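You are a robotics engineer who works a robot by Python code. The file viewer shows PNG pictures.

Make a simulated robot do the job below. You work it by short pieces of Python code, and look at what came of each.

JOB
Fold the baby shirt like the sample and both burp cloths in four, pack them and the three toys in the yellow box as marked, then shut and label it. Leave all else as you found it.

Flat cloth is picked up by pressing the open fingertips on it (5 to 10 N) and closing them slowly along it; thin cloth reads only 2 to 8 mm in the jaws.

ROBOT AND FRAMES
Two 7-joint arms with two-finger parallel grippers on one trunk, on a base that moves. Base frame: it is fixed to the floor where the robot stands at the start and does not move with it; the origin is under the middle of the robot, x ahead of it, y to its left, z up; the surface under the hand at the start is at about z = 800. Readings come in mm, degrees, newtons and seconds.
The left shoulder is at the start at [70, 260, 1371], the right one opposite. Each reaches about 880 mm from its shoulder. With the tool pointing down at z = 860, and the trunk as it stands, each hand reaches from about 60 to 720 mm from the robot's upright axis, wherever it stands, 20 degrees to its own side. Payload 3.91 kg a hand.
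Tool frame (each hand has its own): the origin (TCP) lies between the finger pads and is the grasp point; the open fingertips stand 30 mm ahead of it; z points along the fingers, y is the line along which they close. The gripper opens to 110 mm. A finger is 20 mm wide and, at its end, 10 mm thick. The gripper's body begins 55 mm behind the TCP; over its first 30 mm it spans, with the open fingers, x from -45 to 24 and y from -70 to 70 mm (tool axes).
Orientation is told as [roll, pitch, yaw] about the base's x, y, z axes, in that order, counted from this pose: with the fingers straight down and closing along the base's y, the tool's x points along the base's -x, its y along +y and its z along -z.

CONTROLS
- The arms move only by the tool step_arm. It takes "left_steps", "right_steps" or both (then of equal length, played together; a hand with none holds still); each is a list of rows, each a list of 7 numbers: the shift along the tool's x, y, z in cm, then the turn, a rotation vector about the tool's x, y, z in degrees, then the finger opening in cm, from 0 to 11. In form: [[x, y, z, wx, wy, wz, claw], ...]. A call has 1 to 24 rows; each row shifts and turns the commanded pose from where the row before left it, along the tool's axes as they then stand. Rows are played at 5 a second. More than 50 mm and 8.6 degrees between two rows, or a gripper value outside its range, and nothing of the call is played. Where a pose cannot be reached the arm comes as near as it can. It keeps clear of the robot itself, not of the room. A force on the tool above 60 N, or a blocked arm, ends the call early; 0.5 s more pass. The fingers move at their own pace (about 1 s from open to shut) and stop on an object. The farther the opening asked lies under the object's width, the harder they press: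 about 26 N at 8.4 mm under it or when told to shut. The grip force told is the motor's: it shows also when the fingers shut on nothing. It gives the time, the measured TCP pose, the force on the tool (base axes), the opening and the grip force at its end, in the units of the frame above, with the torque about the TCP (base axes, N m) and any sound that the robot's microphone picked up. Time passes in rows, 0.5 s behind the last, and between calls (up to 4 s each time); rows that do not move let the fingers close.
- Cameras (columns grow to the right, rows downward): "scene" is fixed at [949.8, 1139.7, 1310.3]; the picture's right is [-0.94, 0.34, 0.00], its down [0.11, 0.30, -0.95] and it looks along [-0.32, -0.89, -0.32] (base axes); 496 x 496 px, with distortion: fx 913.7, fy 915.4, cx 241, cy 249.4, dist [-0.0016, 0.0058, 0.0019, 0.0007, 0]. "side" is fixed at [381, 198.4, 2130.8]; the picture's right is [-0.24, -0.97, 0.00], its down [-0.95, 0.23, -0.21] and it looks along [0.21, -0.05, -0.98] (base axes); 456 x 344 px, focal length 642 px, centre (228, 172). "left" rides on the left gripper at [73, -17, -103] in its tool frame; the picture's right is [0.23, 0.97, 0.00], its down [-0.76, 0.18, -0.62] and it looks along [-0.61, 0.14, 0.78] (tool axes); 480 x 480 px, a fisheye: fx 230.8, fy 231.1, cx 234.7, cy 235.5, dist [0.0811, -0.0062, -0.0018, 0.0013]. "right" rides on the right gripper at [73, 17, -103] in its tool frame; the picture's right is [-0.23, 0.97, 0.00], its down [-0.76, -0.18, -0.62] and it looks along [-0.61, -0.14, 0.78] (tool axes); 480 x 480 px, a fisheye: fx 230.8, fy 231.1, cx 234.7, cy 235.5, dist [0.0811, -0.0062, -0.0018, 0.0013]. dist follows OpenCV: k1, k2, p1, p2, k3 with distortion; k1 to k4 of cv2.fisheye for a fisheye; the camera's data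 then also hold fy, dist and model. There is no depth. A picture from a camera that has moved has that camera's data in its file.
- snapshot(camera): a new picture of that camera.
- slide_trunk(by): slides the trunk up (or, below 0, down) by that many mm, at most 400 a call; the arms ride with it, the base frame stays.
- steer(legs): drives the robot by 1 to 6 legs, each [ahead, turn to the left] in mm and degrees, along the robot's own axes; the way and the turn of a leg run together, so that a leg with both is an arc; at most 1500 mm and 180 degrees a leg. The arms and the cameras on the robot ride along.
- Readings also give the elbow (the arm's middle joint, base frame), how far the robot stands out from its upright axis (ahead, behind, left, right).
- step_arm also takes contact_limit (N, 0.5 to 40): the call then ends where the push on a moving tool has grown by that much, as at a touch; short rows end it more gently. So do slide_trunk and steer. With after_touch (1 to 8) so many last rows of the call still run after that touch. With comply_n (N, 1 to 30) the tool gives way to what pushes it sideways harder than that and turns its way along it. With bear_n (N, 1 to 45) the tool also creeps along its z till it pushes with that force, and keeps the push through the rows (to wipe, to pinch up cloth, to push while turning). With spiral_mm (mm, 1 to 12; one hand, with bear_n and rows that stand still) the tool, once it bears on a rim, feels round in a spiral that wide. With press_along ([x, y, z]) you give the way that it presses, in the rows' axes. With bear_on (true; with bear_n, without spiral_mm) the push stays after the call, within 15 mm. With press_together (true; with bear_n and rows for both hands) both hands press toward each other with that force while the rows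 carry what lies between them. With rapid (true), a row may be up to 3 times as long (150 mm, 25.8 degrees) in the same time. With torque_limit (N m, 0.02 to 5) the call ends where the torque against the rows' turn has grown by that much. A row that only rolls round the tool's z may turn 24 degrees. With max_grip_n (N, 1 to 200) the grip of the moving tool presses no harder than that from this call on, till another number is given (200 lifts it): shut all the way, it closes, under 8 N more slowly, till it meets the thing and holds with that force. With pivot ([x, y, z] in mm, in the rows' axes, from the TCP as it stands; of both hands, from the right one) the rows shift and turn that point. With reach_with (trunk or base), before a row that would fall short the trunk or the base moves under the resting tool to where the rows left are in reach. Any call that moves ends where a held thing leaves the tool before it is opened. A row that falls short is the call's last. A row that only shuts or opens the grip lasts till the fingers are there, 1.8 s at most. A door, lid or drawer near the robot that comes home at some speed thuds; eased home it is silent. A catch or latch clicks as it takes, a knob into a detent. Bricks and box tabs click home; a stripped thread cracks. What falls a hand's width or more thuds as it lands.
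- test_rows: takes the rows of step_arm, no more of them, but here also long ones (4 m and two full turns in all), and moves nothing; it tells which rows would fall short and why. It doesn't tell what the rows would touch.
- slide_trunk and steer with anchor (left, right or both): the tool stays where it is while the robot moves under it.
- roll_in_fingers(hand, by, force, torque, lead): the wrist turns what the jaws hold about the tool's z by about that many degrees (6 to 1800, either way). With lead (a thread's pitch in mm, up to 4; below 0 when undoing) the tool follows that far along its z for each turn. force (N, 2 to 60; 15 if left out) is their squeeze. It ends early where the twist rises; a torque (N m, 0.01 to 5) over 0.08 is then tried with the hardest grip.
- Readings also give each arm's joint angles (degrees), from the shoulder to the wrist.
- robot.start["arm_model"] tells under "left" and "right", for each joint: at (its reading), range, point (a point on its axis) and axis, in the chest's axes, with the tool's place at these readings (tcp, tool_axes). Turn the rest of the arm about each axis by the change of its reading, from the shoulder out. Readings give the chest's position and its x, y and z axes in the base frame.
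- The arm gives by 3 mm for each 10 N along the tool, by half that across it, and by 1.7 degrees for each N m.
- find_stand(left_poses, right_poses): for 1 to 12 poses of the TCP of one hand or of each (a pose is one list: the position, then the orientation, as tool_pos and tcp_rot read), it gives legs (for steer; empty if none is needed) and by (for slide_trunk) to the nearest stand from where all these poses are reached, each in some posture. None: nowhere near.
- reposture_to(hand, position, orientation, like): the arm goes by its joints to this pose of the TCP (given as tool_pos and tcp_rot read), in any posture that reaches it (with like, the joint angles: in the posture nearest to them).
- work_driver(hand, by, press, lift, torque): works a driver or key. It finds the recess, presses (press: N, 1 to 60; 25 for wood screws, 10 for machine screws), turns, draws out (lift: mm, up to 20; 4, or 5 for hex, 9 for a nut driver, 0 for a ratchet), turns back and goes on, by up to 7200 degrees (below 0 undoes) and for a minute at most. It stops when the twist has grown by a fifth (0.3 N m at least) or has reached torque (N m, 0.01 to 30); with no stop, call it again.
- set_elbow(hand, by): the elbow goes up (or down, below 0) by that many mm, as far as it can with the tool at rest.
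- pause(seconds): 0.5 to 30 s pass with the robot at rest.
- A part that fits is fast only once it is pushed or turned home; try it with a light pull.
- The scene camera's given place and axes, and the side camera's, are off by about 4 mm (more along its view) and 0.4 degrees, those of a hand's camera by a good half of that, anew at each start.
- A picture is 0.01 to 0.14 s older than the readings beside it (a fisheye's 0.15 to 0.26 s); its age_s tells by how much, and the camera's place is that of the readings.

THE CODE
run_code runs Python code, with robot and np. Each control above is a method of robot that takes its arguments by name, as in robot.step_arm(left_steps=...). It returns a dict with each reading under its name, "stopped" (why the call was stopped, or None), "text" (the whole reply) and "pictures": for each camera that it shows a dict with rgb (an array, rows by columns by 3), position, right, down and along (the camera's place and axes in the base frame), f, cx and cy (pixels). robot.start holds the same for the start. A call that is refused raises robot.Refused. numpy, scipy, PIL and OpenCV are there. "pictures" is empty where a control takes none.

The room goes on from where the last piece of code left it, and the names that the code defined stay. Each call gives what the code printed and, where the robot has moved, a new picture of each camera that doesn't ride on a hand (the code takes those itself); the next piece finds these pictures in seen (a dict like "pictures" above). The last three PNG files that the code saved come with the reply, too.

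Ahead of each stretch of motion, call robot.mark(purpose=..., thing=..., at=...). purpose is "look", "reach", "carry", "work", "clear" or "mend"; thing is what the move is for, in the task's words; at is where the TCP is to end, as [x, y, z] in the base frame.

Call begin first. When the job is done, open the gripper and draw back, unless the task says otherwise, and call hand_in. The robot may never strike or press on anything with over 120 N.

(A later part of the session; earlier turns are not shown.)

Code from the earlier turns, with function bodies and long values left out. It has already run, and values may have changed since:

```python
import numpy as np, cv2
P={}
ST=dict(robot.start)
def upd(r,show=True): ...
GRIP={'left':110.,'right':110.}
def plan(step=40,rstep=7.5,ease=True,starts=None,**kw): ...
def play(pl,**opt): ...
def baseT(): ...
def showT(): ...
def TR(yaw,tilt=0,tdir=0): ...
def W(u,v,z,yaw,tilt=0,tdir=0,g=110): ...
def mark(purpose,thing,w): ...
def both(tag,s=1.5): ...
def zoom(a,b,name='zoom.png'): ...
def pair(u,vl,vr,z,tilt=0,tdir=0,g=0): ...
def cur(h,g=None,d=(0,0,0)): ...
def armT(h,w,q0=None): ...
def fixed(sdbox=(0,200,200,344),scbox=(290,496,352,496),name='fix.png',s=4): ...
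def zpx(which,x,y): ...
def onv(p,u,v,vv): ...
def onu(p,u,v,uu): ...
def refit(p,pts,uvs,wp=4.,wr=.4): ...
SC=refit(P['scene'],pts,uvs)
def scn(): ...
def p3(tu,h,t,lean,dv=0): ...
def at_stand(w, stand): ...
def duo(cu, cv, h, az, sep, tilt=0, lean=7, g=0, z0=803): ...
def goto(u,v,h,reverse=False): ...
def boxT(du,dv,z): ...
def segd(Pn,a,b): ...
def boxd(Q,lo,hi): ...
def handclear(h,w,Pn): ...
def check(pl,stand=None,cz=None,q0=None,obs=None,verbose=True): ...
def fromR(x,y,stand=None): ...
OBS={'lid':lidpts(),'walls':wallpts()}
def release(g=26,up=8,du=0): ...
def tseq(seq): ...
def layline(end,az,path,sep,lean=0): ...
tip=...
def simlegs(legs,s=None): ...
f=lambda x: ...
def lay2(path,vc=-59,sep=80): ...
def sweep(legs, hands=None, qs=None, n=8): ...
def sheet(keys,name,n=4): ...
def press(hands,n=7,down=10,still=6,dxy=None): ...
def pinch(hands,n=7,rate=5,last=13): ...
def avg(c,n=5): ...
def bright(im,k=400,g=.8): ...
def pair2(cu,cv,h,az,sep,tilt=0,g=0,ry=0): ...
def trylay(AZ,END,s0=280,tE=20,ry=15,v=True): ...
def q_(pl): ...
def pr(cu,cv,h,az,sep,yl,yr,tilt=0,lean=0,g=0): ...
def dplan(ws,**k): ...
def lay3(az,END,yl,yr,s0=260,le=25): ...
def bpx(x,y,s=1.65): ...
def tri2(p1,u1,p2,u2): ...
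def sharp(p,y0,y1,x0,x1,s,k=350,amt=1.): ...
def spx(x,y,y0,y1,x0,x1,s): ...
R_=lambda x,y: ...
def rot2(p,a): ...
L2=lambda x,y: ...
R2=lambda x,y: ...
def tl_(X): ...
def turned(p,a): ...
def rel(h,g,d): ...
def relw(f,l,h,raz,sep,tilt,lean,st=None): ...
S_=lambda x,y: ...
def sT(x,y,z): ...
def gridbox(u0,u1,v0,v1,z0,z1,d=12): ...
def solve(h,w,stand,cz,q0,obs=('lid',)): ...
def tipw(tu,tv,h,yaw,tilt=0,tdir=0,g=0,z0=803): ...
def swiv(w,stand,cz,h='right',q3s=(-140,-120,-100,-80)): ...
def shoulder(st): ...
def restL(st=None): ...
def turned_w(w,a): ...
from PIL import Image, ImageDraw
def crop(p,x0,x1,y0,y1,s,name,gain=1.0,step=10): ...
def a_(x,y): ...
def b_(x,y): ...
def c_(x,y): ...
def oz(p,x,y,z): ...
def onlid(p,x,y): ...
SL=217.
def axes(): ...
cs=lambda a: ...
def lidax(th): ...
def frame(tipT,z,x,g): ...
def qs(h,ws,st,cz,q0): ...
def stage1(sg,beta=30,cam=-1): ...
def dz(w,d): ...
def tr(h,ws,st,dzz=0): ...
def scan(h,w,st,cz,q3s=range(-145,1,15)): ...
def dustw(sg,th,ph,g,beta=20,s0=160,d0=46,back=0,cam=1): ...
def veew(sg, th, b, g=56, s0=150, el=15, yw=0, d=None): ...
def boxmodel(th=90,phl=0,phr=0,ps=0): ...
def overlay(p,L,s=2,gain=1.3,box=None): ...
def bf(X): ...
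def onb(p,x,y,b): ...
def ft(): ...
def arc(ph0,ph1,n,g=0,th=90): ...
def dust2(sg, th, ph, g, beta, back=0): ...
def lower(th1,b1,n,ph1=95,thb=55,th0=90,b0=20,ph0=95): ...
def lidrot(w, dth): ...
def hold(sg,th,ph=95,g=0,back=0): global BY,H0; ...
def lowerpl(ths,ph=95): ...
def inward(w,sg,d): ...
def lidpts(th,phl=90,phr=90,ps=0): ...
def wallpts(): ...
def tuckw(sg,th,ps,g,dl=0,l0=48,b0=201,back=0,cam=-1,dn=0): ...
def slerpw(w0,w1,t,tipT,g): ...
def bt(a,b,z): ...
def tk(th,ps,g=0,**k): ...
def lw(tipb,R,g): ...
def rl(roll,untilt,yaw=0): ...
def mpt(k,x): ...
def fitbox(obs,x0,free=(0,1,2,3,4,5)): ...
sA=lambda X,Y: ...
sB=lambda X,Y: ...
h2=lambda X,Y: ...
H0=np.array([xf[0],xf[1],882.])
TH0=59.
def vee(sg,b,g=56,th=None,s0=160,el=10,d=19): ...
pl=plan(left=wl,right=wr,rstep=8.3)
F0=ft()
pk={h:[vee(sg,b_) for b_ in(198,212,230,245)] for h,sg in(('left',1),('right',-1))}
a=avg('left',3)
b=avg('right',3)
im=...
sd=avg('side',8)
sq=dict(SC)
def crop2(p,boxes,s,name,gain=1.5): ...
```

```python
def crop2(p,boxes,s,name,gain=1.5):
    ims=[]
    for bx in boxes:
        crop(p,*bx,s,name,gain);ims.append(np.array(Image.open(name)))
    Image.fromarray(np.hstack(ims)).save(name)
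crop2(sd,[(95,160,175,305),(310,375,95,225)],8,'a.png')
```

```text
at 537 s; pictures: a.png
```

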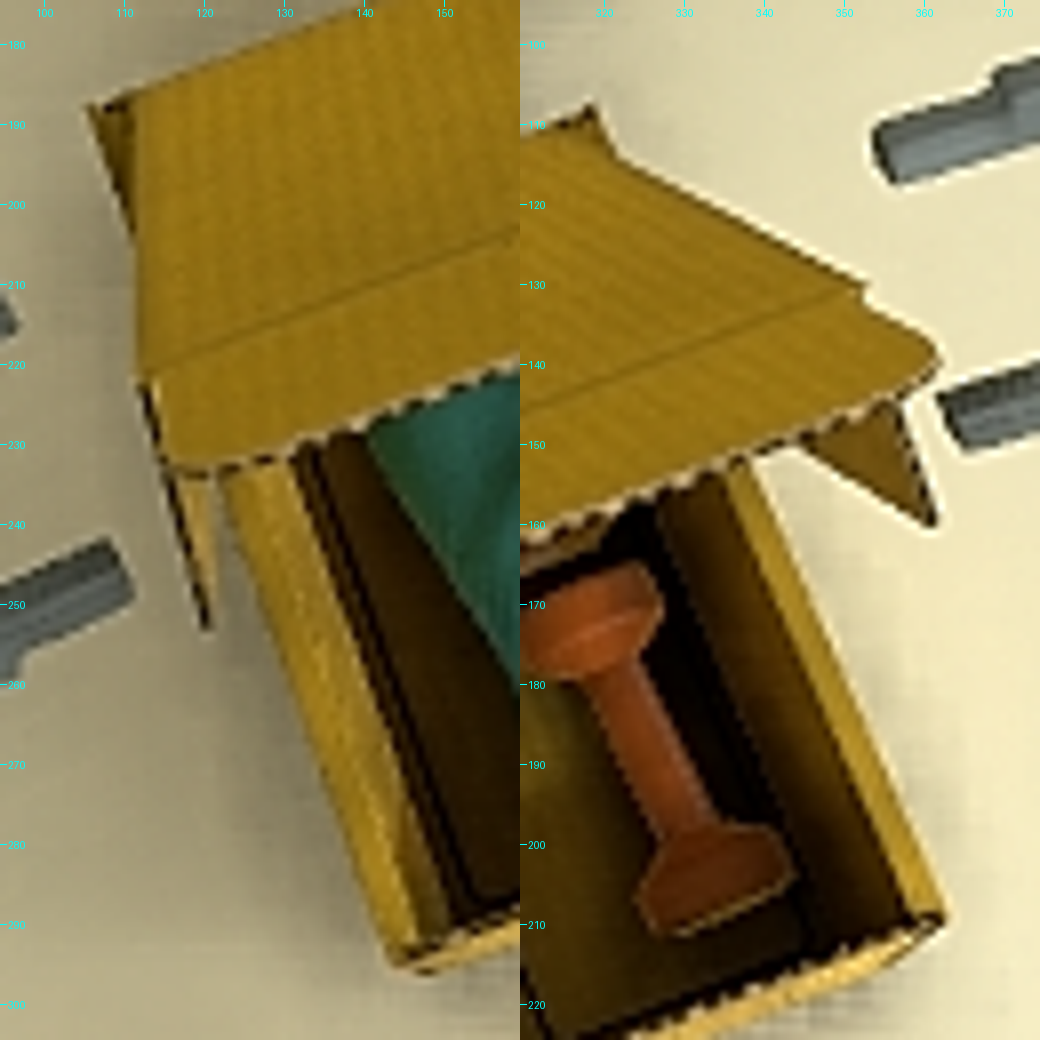

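```python
pk={h:[vee(sg,b_,th=60.5) for b_ in(230,216,208,205)]+[vee(sg,205,th=t_) for t_ in(58,54,49,44,39,35,31.5,29)] for h,sg in(('left',1),('right',-1))}
t=q_(pk);print(t)
OBS['lid']=lidpts(30);check({h:w[-1:] for h,w in pk.items()},obs={k:OBS[k] for k in('walls','disp','table')})
if 'every row' in t:
    mark('work','lid of the yellow box',pk['right'][-1])
    r=play(pk);print(ft())
    sd=avg('side',4);sq=dict(SC);sq['rgb']=avg('scene',4)['rgb'];a=avg('left',3);b=avg('right',3)
    P['s128']=sd;P['sc128']=sq;P['l128']=a;P['r128']=b
    overlay(a,boxmodel(30.5,108,108)).save('left.png');overlay(b,boxmodel(30.5,108,108),gain=1).save('right.png');overlay(sq,boxmodel(30.5,108,108),gain=1.6).save('sc.png')
```

```text
every row is in reach
left err 0 {'walls': (23, 'fing', 0), 'disp': (448, 'fing', 0), 'table': (74, 'cam', 0)} q [46, 41, -108, 51, 46, 64, 19] elbow [ 339.  496. 1169.]
right err 0 {'walls': (23, 'fing', 0), 'disp': (175, 'cam', 0), 'table': (74, 'cam', 0)} q [46, 40, -93, 64, 8, 57, -10] elbow [ 306. -469. 1169.]
t 539.5 stopped: None base [31.2, 27.5, 6.3] chest [31.7, 30.1, 1387.1]
  left [518.3, 356.7, 945.3] [84.5, -28.4, -161.5] F [0.0, 1.3, 0.3] gap 57.4 0.4 q [47, 40, -109, 51, 48, 63, 21] el [262.0, 542.0, 1169.0]
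  right [575.9, -109.2, 946.5] [-84.3, -28.7, 175.8] F [0.1, -3.6, 3.8] gap 55.2 0.7 q [45, 40, -92, 64, 7, 57, -11] el [372.0, -417.0, 1170.0]
  > left joints allow a turn about the tool's z of: [230.0, -260.0]
  > right joints allow a turn about the tool's z of: [250.0, -220.0]
{'left': ([-0.2, 1.3, 0.3], [-0.038, -0.015, -0.01]), 'right': ([0.3, -3.6, 3.8], [0.258, 0.032, -0.02])}
at 539 s; pictures: scene, side, left.png, right.png, sc.png
```

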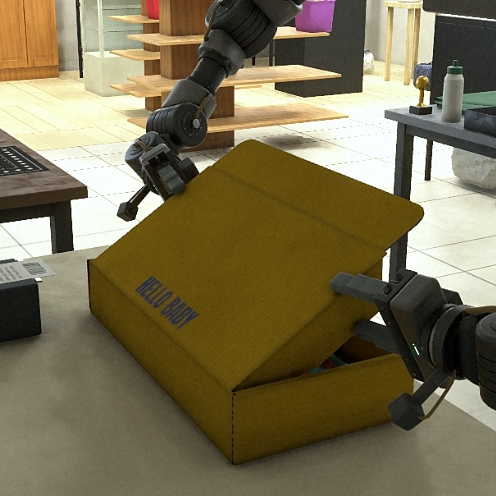

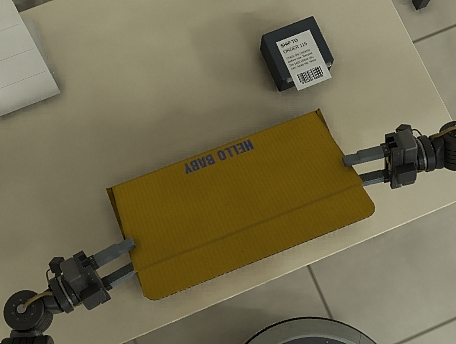

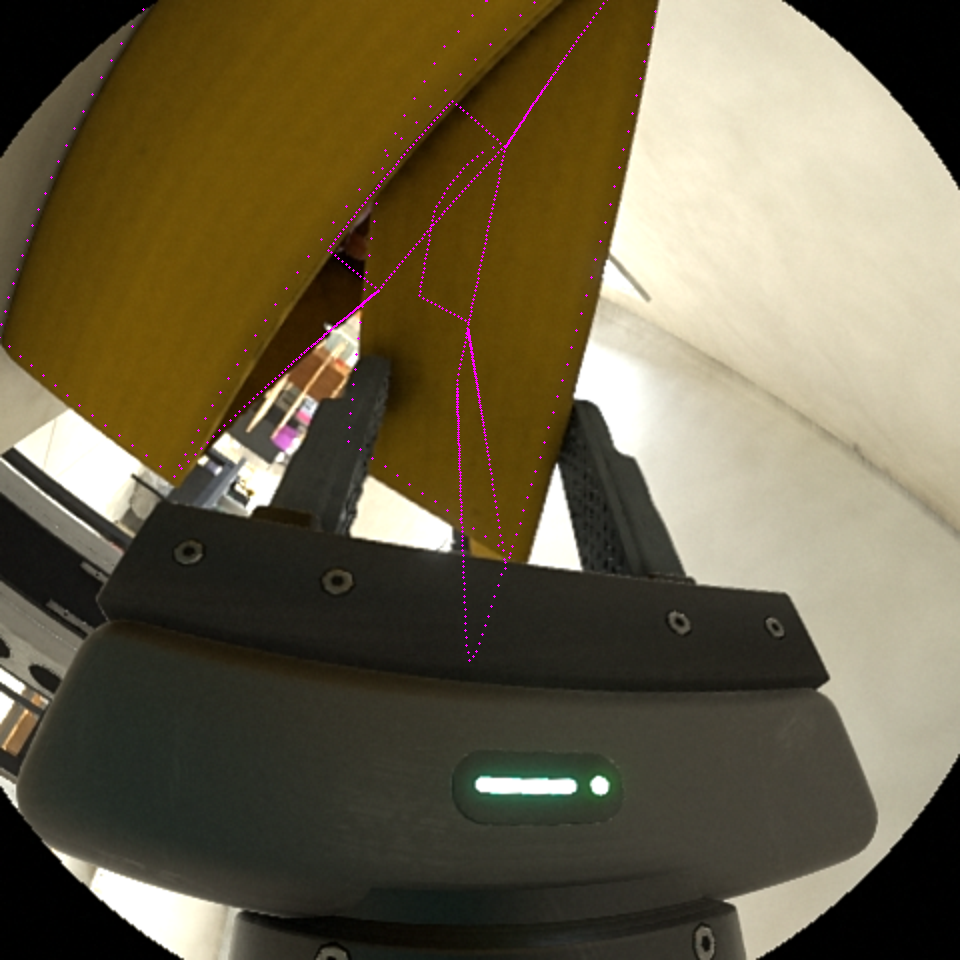

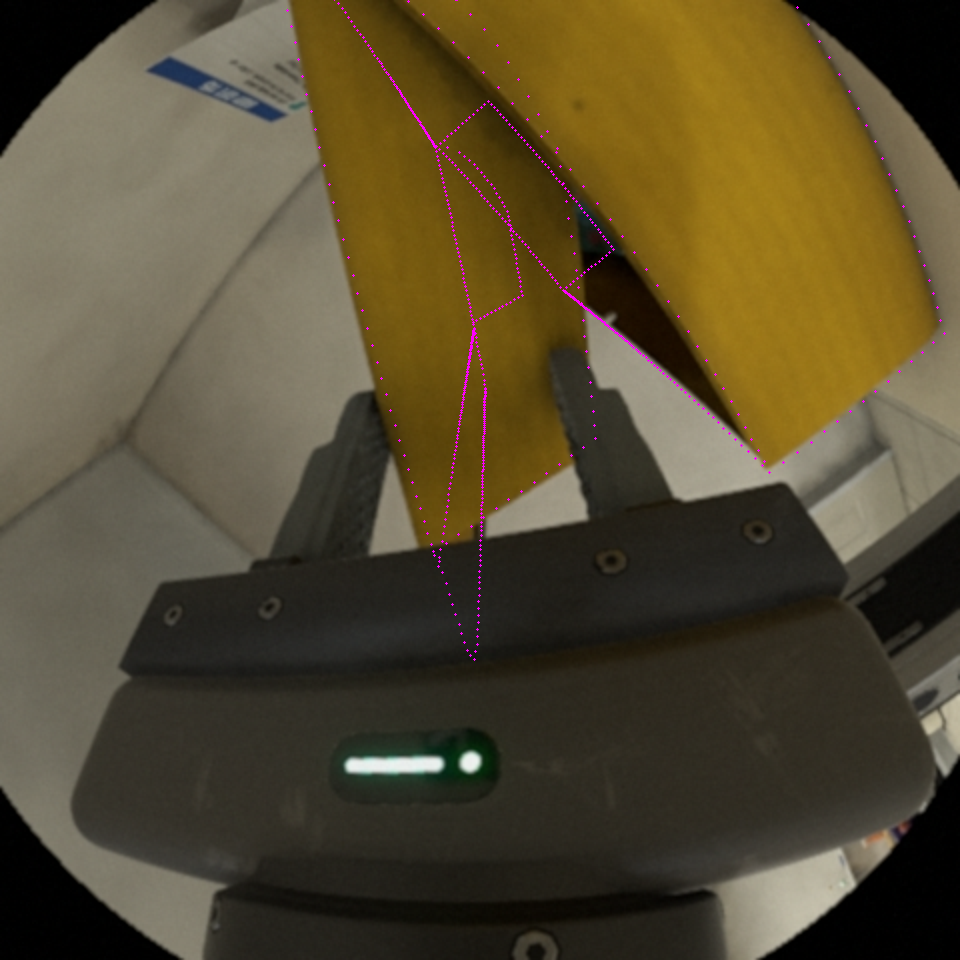

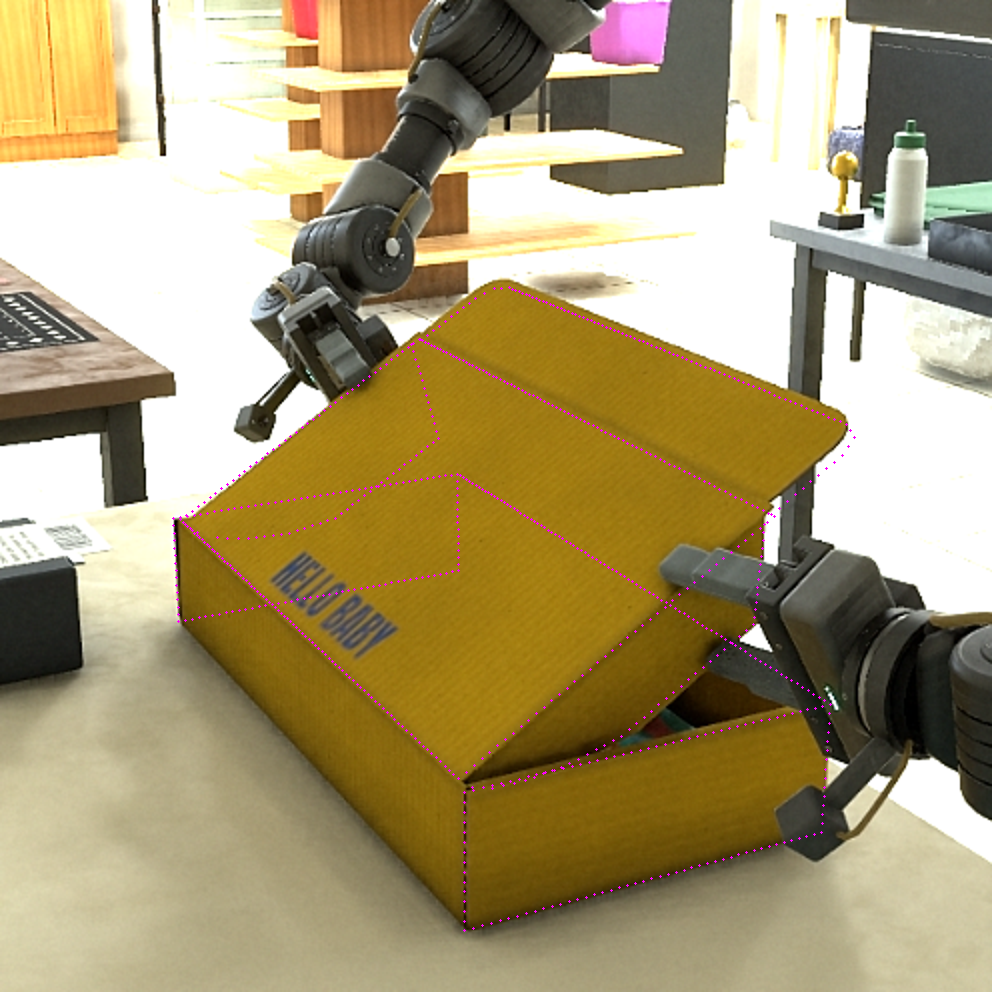

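```python
THc=31.2
ws=[vee(-1,240,56,th=29),vee(-1,254,46,th=29.5,s0=195,el=7,d=14),tk(THc,0,34,back=52,l0=25),tk(THc,0,30,back=30),tk(THc,0,24)]
pl=plan(right=ws,step=30);t=q_(pl);print(len(pl['right']),t)
OBS['lid']=lidpts(THc);print([round(min(handclear('right',w,OBS['lid']).values())) for w in pl['right']])
if 'every row' in t:
    mark('reach','tuck flap of the lid',tk(THc,0))
    r=play(pl);print(ft())
    b=avg('right',3);P['r129']=b;overlay(b,boxmodel(THc,108,89),s=4,gain=1.1,box=(140,440,0,260)).save('right.png')
    sq=scn();overlay(sq,boxmodel(THc,108,89),gain=1.6).save('sc.png')
```

```text
8 every row is in reach
[0, 23, 34, 36, 40, 27, 12, 10]
t 541.8 stopped: None base [31.2, 27.5, 6.3] chest [31.5, 30.1, 1387.6]
  left [518.2, 356.8, 945.7] [84.5, -28.5, -161.6] F [0.4, 0.3, 1.2] gap 57.6 1.2 q [47, 40, -109, 51, 48, 64, 21] el [262.0, 542.0, 1169.0]
  right [505.5, -112.5, 1019.5] [-89.9, -31.3, -172.8] F [-0.5, -2.7, 1.9] gap 23.1 0.1 q [50, 51, -98, 86, 8, 56, -8] el [359.0, -471.0, 1217.0]
  > right joints allow a turn about the tool's z of: [230.0, -190.0]
{'left': ([-0.4, 0.2, 1.2], [-0.022, 0.017, -0.02]), 'right': ([0.8, -2.6, 1.9], [0.308, 0.038, -0.14])}
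at 542 s; pictures: scene, side, right.png, sc.png
```

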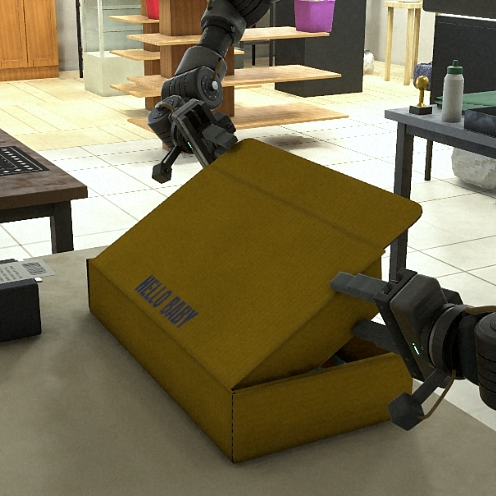

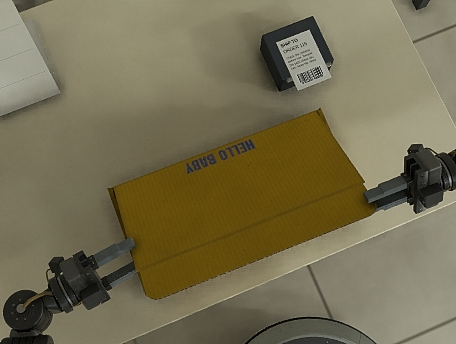

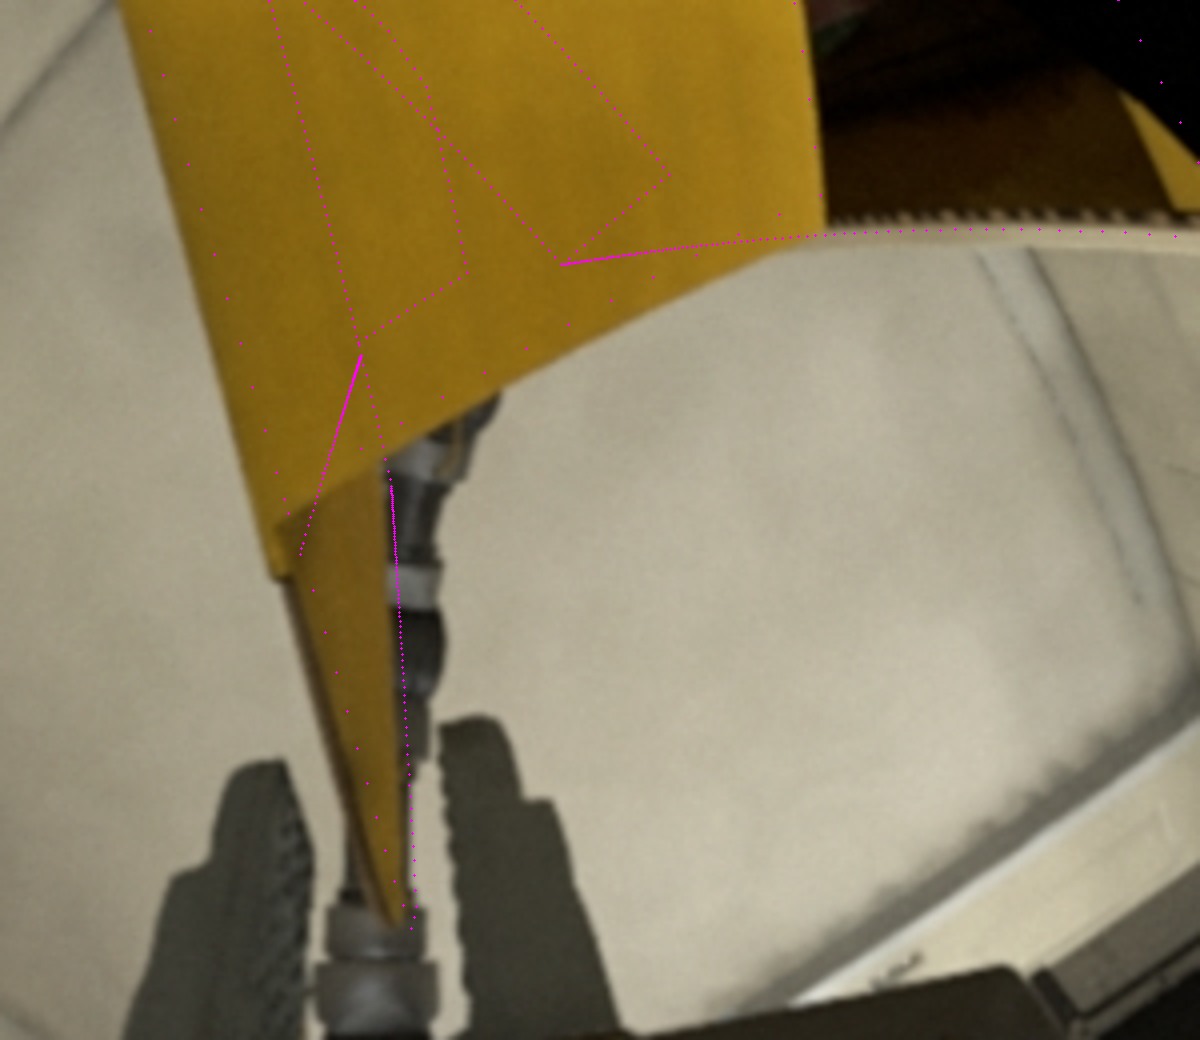

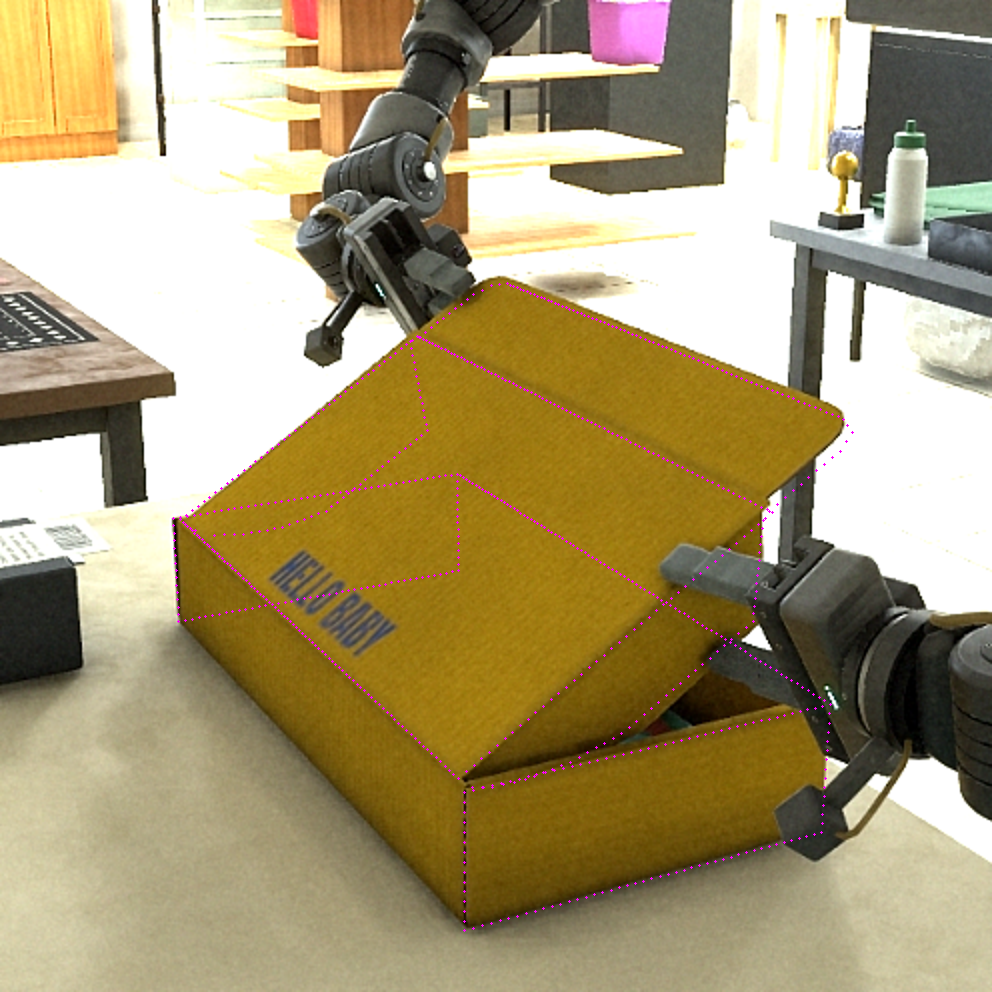

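```python
r=robot.step_arm(right_steps=[[0,0,0,0,0,0,0]],max_grip_n=200);GRIP['right']=0;upd(r,True);print(ft())
# the crease lies 1.5 mm nearer than modelled: same grip, shorter lever
H0=H0+1.5*lidax(THc)[0]*np.array([1,1,0])/cs(THc)[0]**2*0.73
g0=cur('right');tp=tip('right');es_,en_=lidax(THc);rel_=tp-H0
L0=float(rel_@es_-SL);DN=float(rel_@en_);B0=float(-(rel_@axes()[1]));print(H0,L0,DN,B0)
def tk(th,ps,g=0,**k): return tuckw(-1,th,ps,g,**{**dict(l0=L0,b0=B0,dn=-1.5),**k})
THg=THc-np.degrees((DN+1.5)/(SL+L0));print(THg)
rows=[tk(THg,p_) for p_ in np.linspace(0,96,17)[1:]]
t=q_({'right':rows});print(t)
if 'every row' in t and ST['right_finger_gap']>1:
    mark('work','tuck flap of the lid',rows[-1])
    r=play({'right':rows[:7]});print(ft())
    if not r['stopped'] and np.linalg.norm(ST['right_force'])<14:
        r=play({'right':rows[7:]});print(ft())
    b=avg('right',3);P['r130']=b;overlay(b,boxmodel(THg,108,89,96),s=3,gain=1.1,box=(80,440,0,300)).save('right.png')
    sq=scn();overlay(sq,boxmodel(THg,108,89,96),gain=1.6).save('sc.png')
```

```text
t 542.6 stopped: None base [31.2, 27.5, 6.3] chest [31.6, 30.2, 1387.6]
  left [518.1, 357.2, 945.2] [84.4, -28.6, -161.5] F [-0.7, 0.8, -0.7] gap 57.2 0.5 q [47, 40, -109, 50, 48, 64, 21] el [262.0, 542.0, 1169.0]
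  right [505.8, -112.5, 1020.1] [-89.9, -31.2, -172.8] F [-0.1, -3.1, 3.6] gap 2.0 25.7 q [50, 51, -98, 86, 8, 56, -8] el [359.0, -471.0, 1217.0]
  > right joints allow a turn about the tool's z of: [230.0, -190.0]
{'left': ([0.6, 0.9, -0.7], [-0.033, 0.026, -0.05]), 'right': ([0.5, -3.1, 3.6], [0.262, 0.002, -0.18])}
[712.67821559  35.1996985  882.        ] 45.746483830146474 -2.274397123636683 199.14475777924946
31.368868813027145
every row is in reach
t 544.4 stopped: None base [31.2, 27.5, 6.3] chest [31.9, 30.0, 1387.6]
  left [518.6, 357.1, 945.3] [84.3, -28.5, -161.5] F [0.1, 1.5, -1.5] gap 57.2 0.2 q [47, 40, -109, 50, 48, 64, 21] el [262.0, 542.0, 1169.0]
  right [499.3, -114.3, 987.3] [-90.0, 9.8, -172.7] F [-0.9, -5.1, 1.9] gap 4.4 25.8 q [50, 48, -106, 80, 19, 58, -45] el [366.0, -455.0, 1204.0]
  > right joints allow a turn about the tool's z of: [270.0, -160.0]
{'left': ([-0.3, 1.5, -1.5], [-0.079, -0.01, -0.03]), 'right': ([1.5, -4.9, 1.9], [0.289, 0.59, -0.07])}
t 546.6 stopped: None base [31.2, 27.5, 6.3] chest [32.1, 30.0, 1387.6]
  left [518.7, 357.1, 945.4] [84.4, -28.5, -161.5] F [0.1, 1.5, 0.2] gap 57.2 0.1 q [47, 40, -109, 50, 48, 64, 21] el [262.0, 542.0, 1169.0]
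  right [523.3, -110.8, 953.9] [-90.4, 64.8, -173.6] F [-0.2, -5.4, 1.6] gap 3.7 25.9 q [48, 40, -111, 64, 36, 63, -87] el [378.0, -413.0, 1174.0]
  > right joints allow a turn about the tool's z of: [340.0, -120.0]
{'left': ([-0.3, 1.5, 0.2], [-0.022, 0.017, -0.03]), 'right': ([0.9, -5.3, 1.6], [0.27, 0.497, -0.07])}
at 547 s; pictures: scene, side, right.png, sc.png
```

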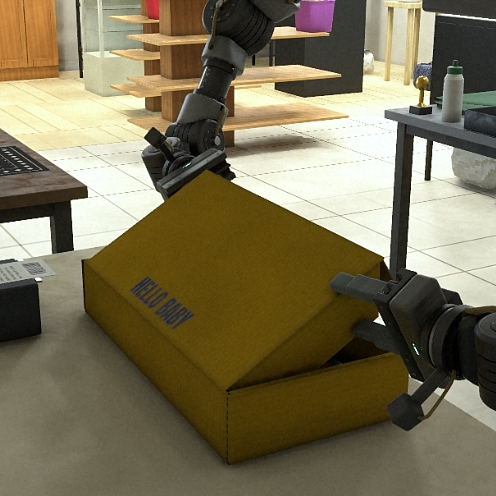

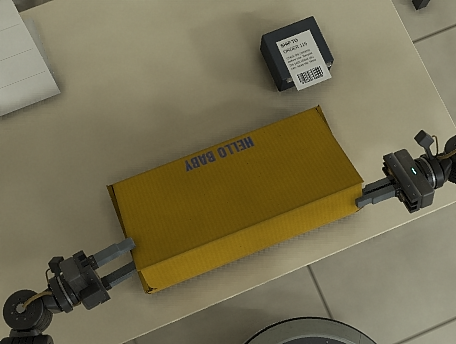

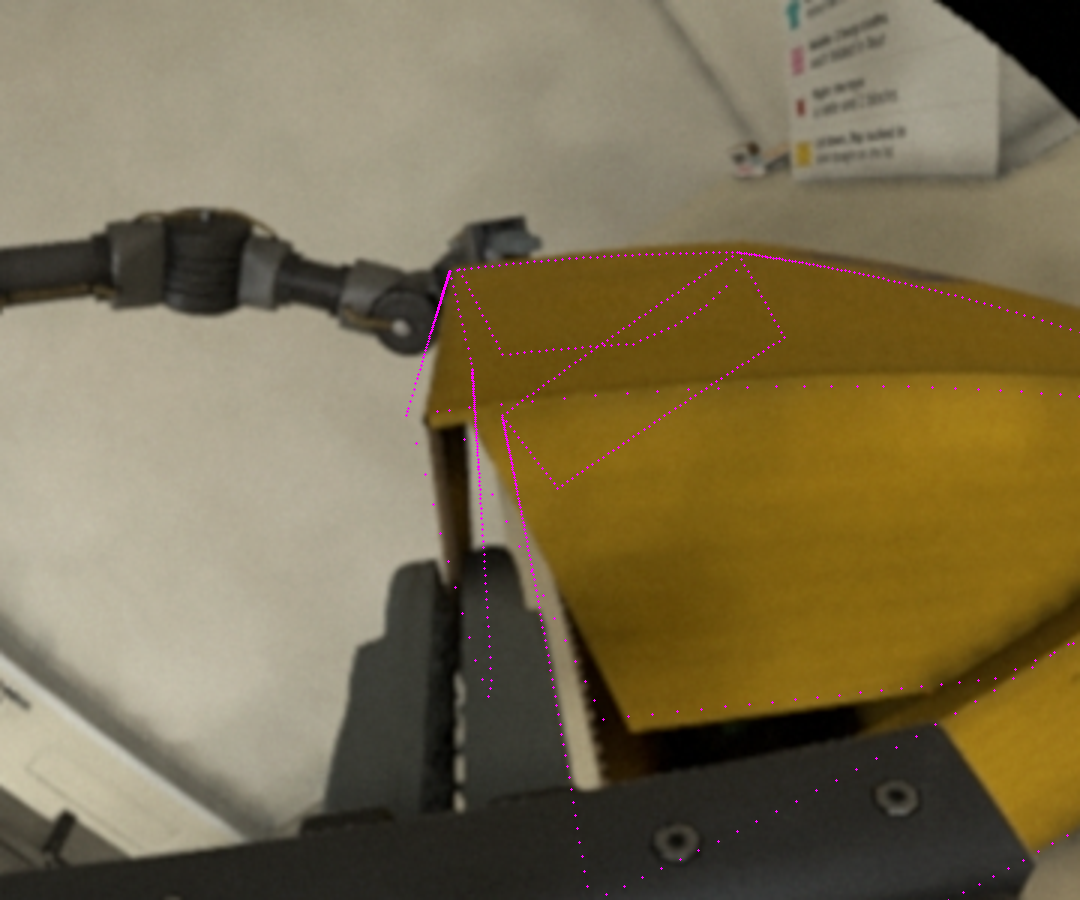

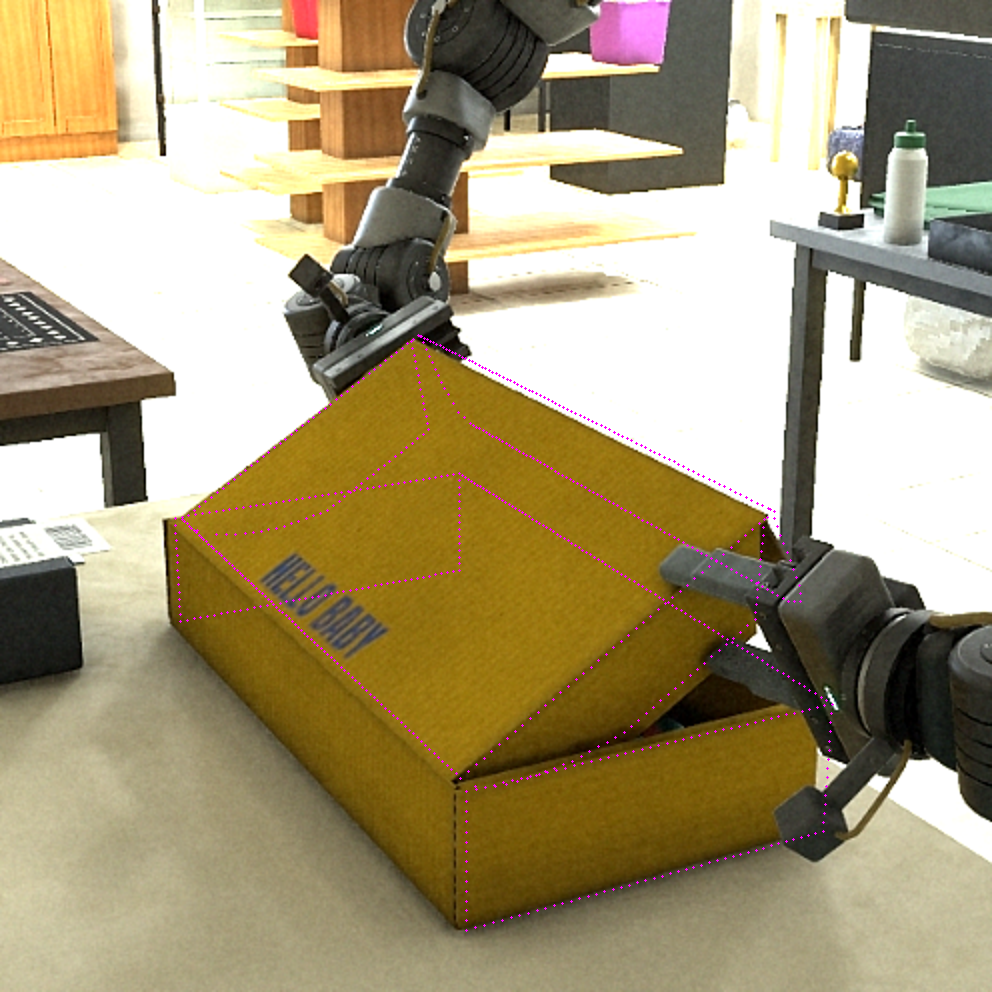

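```python
sd=avg('side',6);sq=dict(SC);sq['rgb']=avg('scene',6)['rgb'];a=avg('left',4);b=avg('right',4)
P['s131']=sd;P['sc131']=sq;P['l131']=a;P['r131']=b
crop(b,190,330,70,270,6,'a.png',1.4)
crop(a,0,330,100,300,4,'b.png',1.4,20)
crop2(sd,[(95,195,170,310),(300,400,95,235)],6,'c.png')
```

```text
at 547 s; pictures: a.png, b.png, c.png
```

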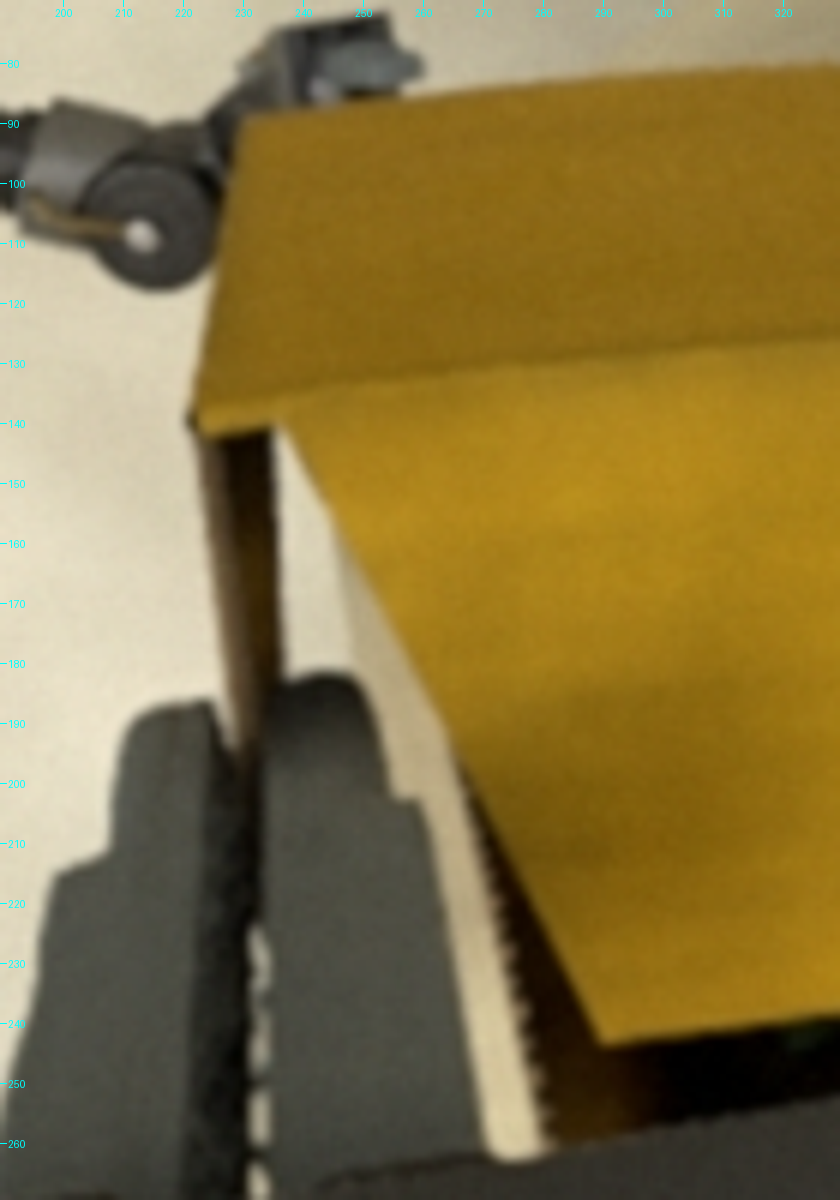

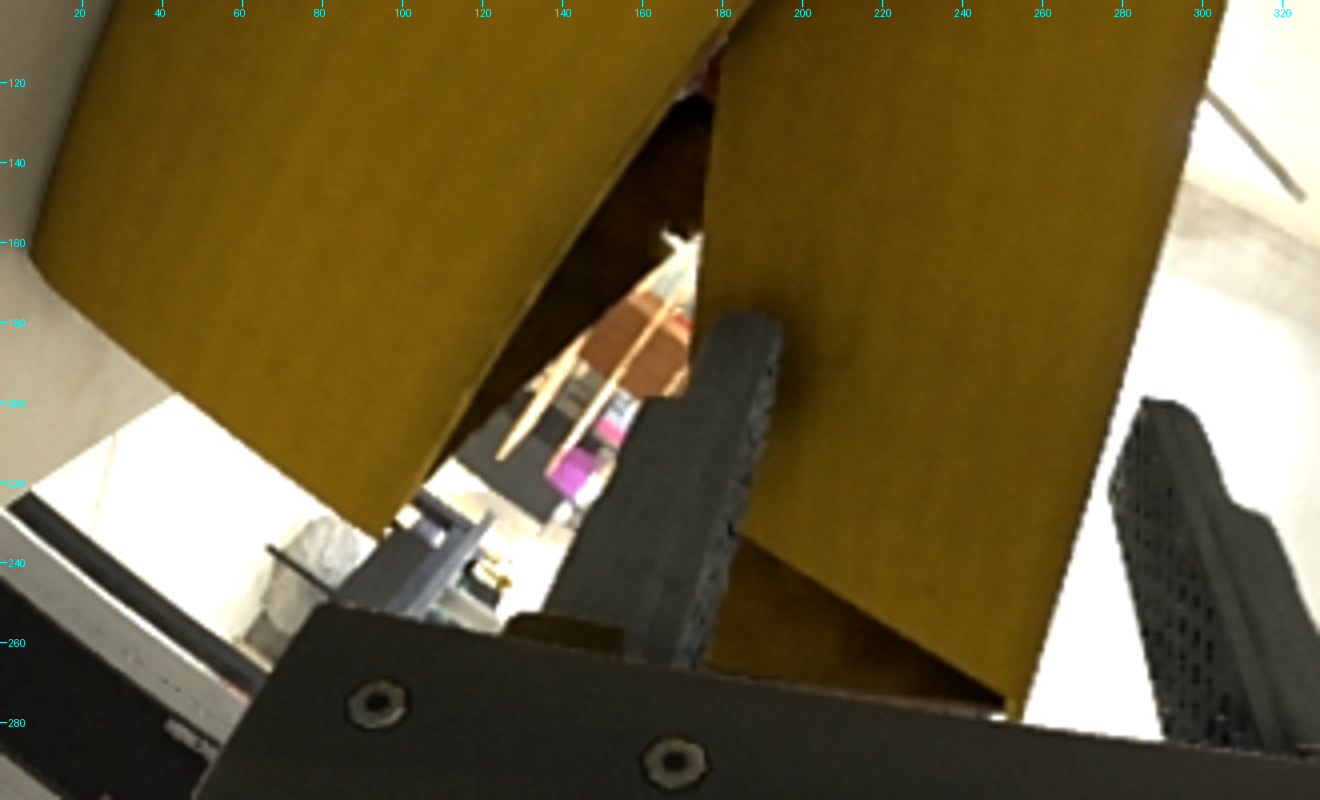

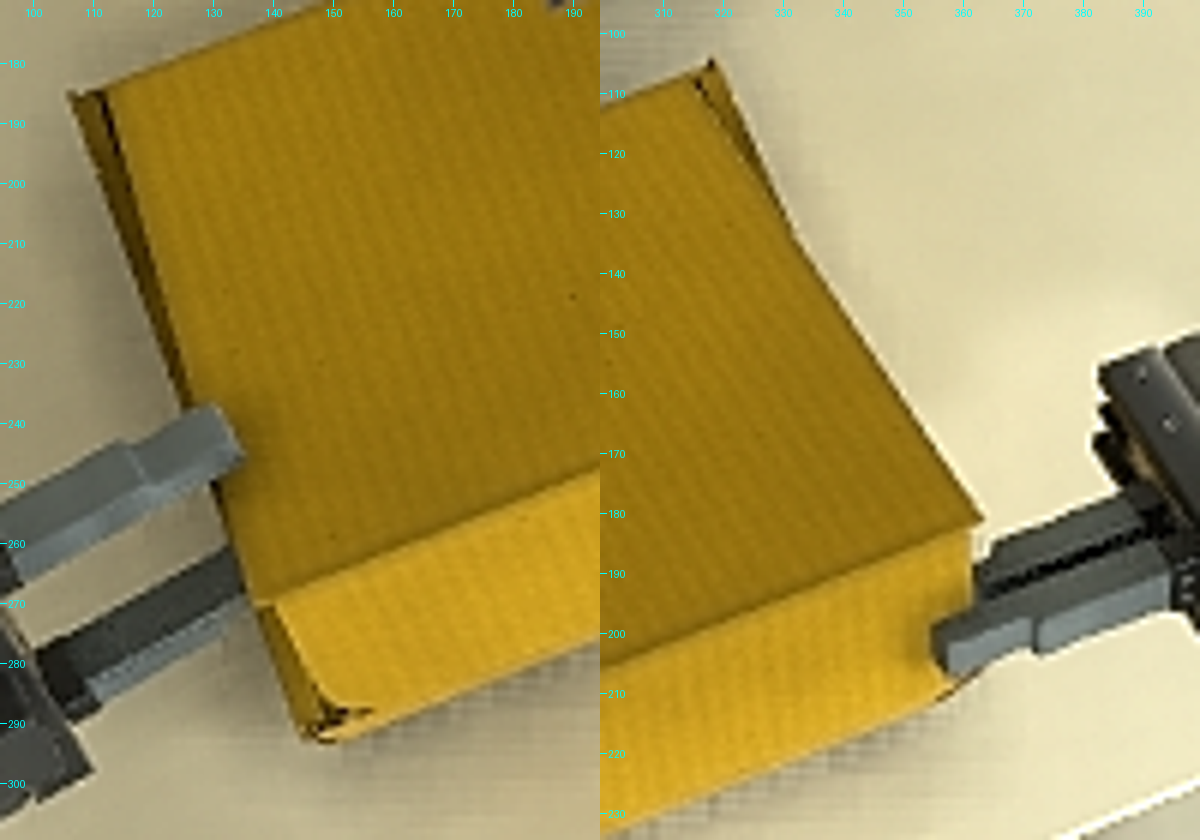

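```python
cR=lambda X,Y:(190+X/6-.5,70+Y/6-.5);cL=lambda X,Y:(X/4-.5,100+Y/4-.5)
s1=lambda X,Y:(95+X/6-.5,170+Y/6-.5);s2=lambda X,Y:(300+(X-600)/6-.5,95+Y/6-.5)
obs=[(sq,('box',-3,230,-81),h2(457,929)),(sq,('box',-3,230,-2),h2(455,783)),(sq,('box',-3,-230,-81),h2(171,622)),(sq,('box',-3,-230,-2),h2(164,520)),
(sd,('box',-3,230,-2),s1(66,92)),(sd,('box',-3,-230,-2),s2(714,58)),(sd,('box',224,230,-2),s1(302,740)),(sd,('lid',217,220.5,-2),s1(253,603)),(sd,('lid',217,-220.5,-2),s2(984,519)),
(b,('dust',-1,186,67),cR(604,1048)),(b,('lid',217,-220.5,-3),cR(196,403)),(b,('lid',217,-220.5,0),cR(203,437)),(b,('lid',217,220.5,-3),cR(245,116)),
(a,('box',224,230,-81),cL(28,262)),(a,('box',224,230,-2),cL(376,538))]
xf=fitbox(obs,[720,35,-1.6,31,108,88,90],free=(0,1,2,3,5))
H0=np.array([xf[0],xf[1],882.]);BY=xf[2]
es_,en_=lidax(xf[3]);tp=tip('right');rel_=tp-H0;print('tip s,d,b',rel_@es_,rel_@en_,rel_@axes()[1])
ims=[np.array(overlay(b,boxmodel(xf[3],108,xf[5],p_),s=5,gain=1.4,box=(200,290,70,270))) for p_ in(87,90,93)];Image.fromarray(np.hstack(ims)).save('a.png')
ims=[np.array(overlay(sd,boxmodel(xf[3],108,xf[5],90),s=6,gain=1.5,box=bx)) for bx in[(95,195,170,310),(300,400,95,235)]];Image.fromarray(np.hstack(ims)).save('b.png')
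overlay(sq,boxmodel(xf[3],108,xf[5],90),s=6,gain=1.7,box=(330,440,230,400)).save('c.png')
```

```text
[716.1  29.7  -1.2  30.4 108.   91.   90. ] side off [0.9 8.9] res [0.1, -1.2, 1.0, 2.7, -0.5, -0.9, 0.1, -1.4, 0.6, 0.4, 0.9, 0.5, 0.0, 0.8, -2.2, -0.5, 0.9, -1.2, 0.2, -0.1, 0.2, 0.2, 0.2, 0.5, -0.1, 0.4, -0.0, -0.4, -0.9, -1.3]
tip s,d,b 218.18569968870338 44.52161222518057 -192.74492393286036
at 547 s; pictures: a.png, b.png, c.png
```

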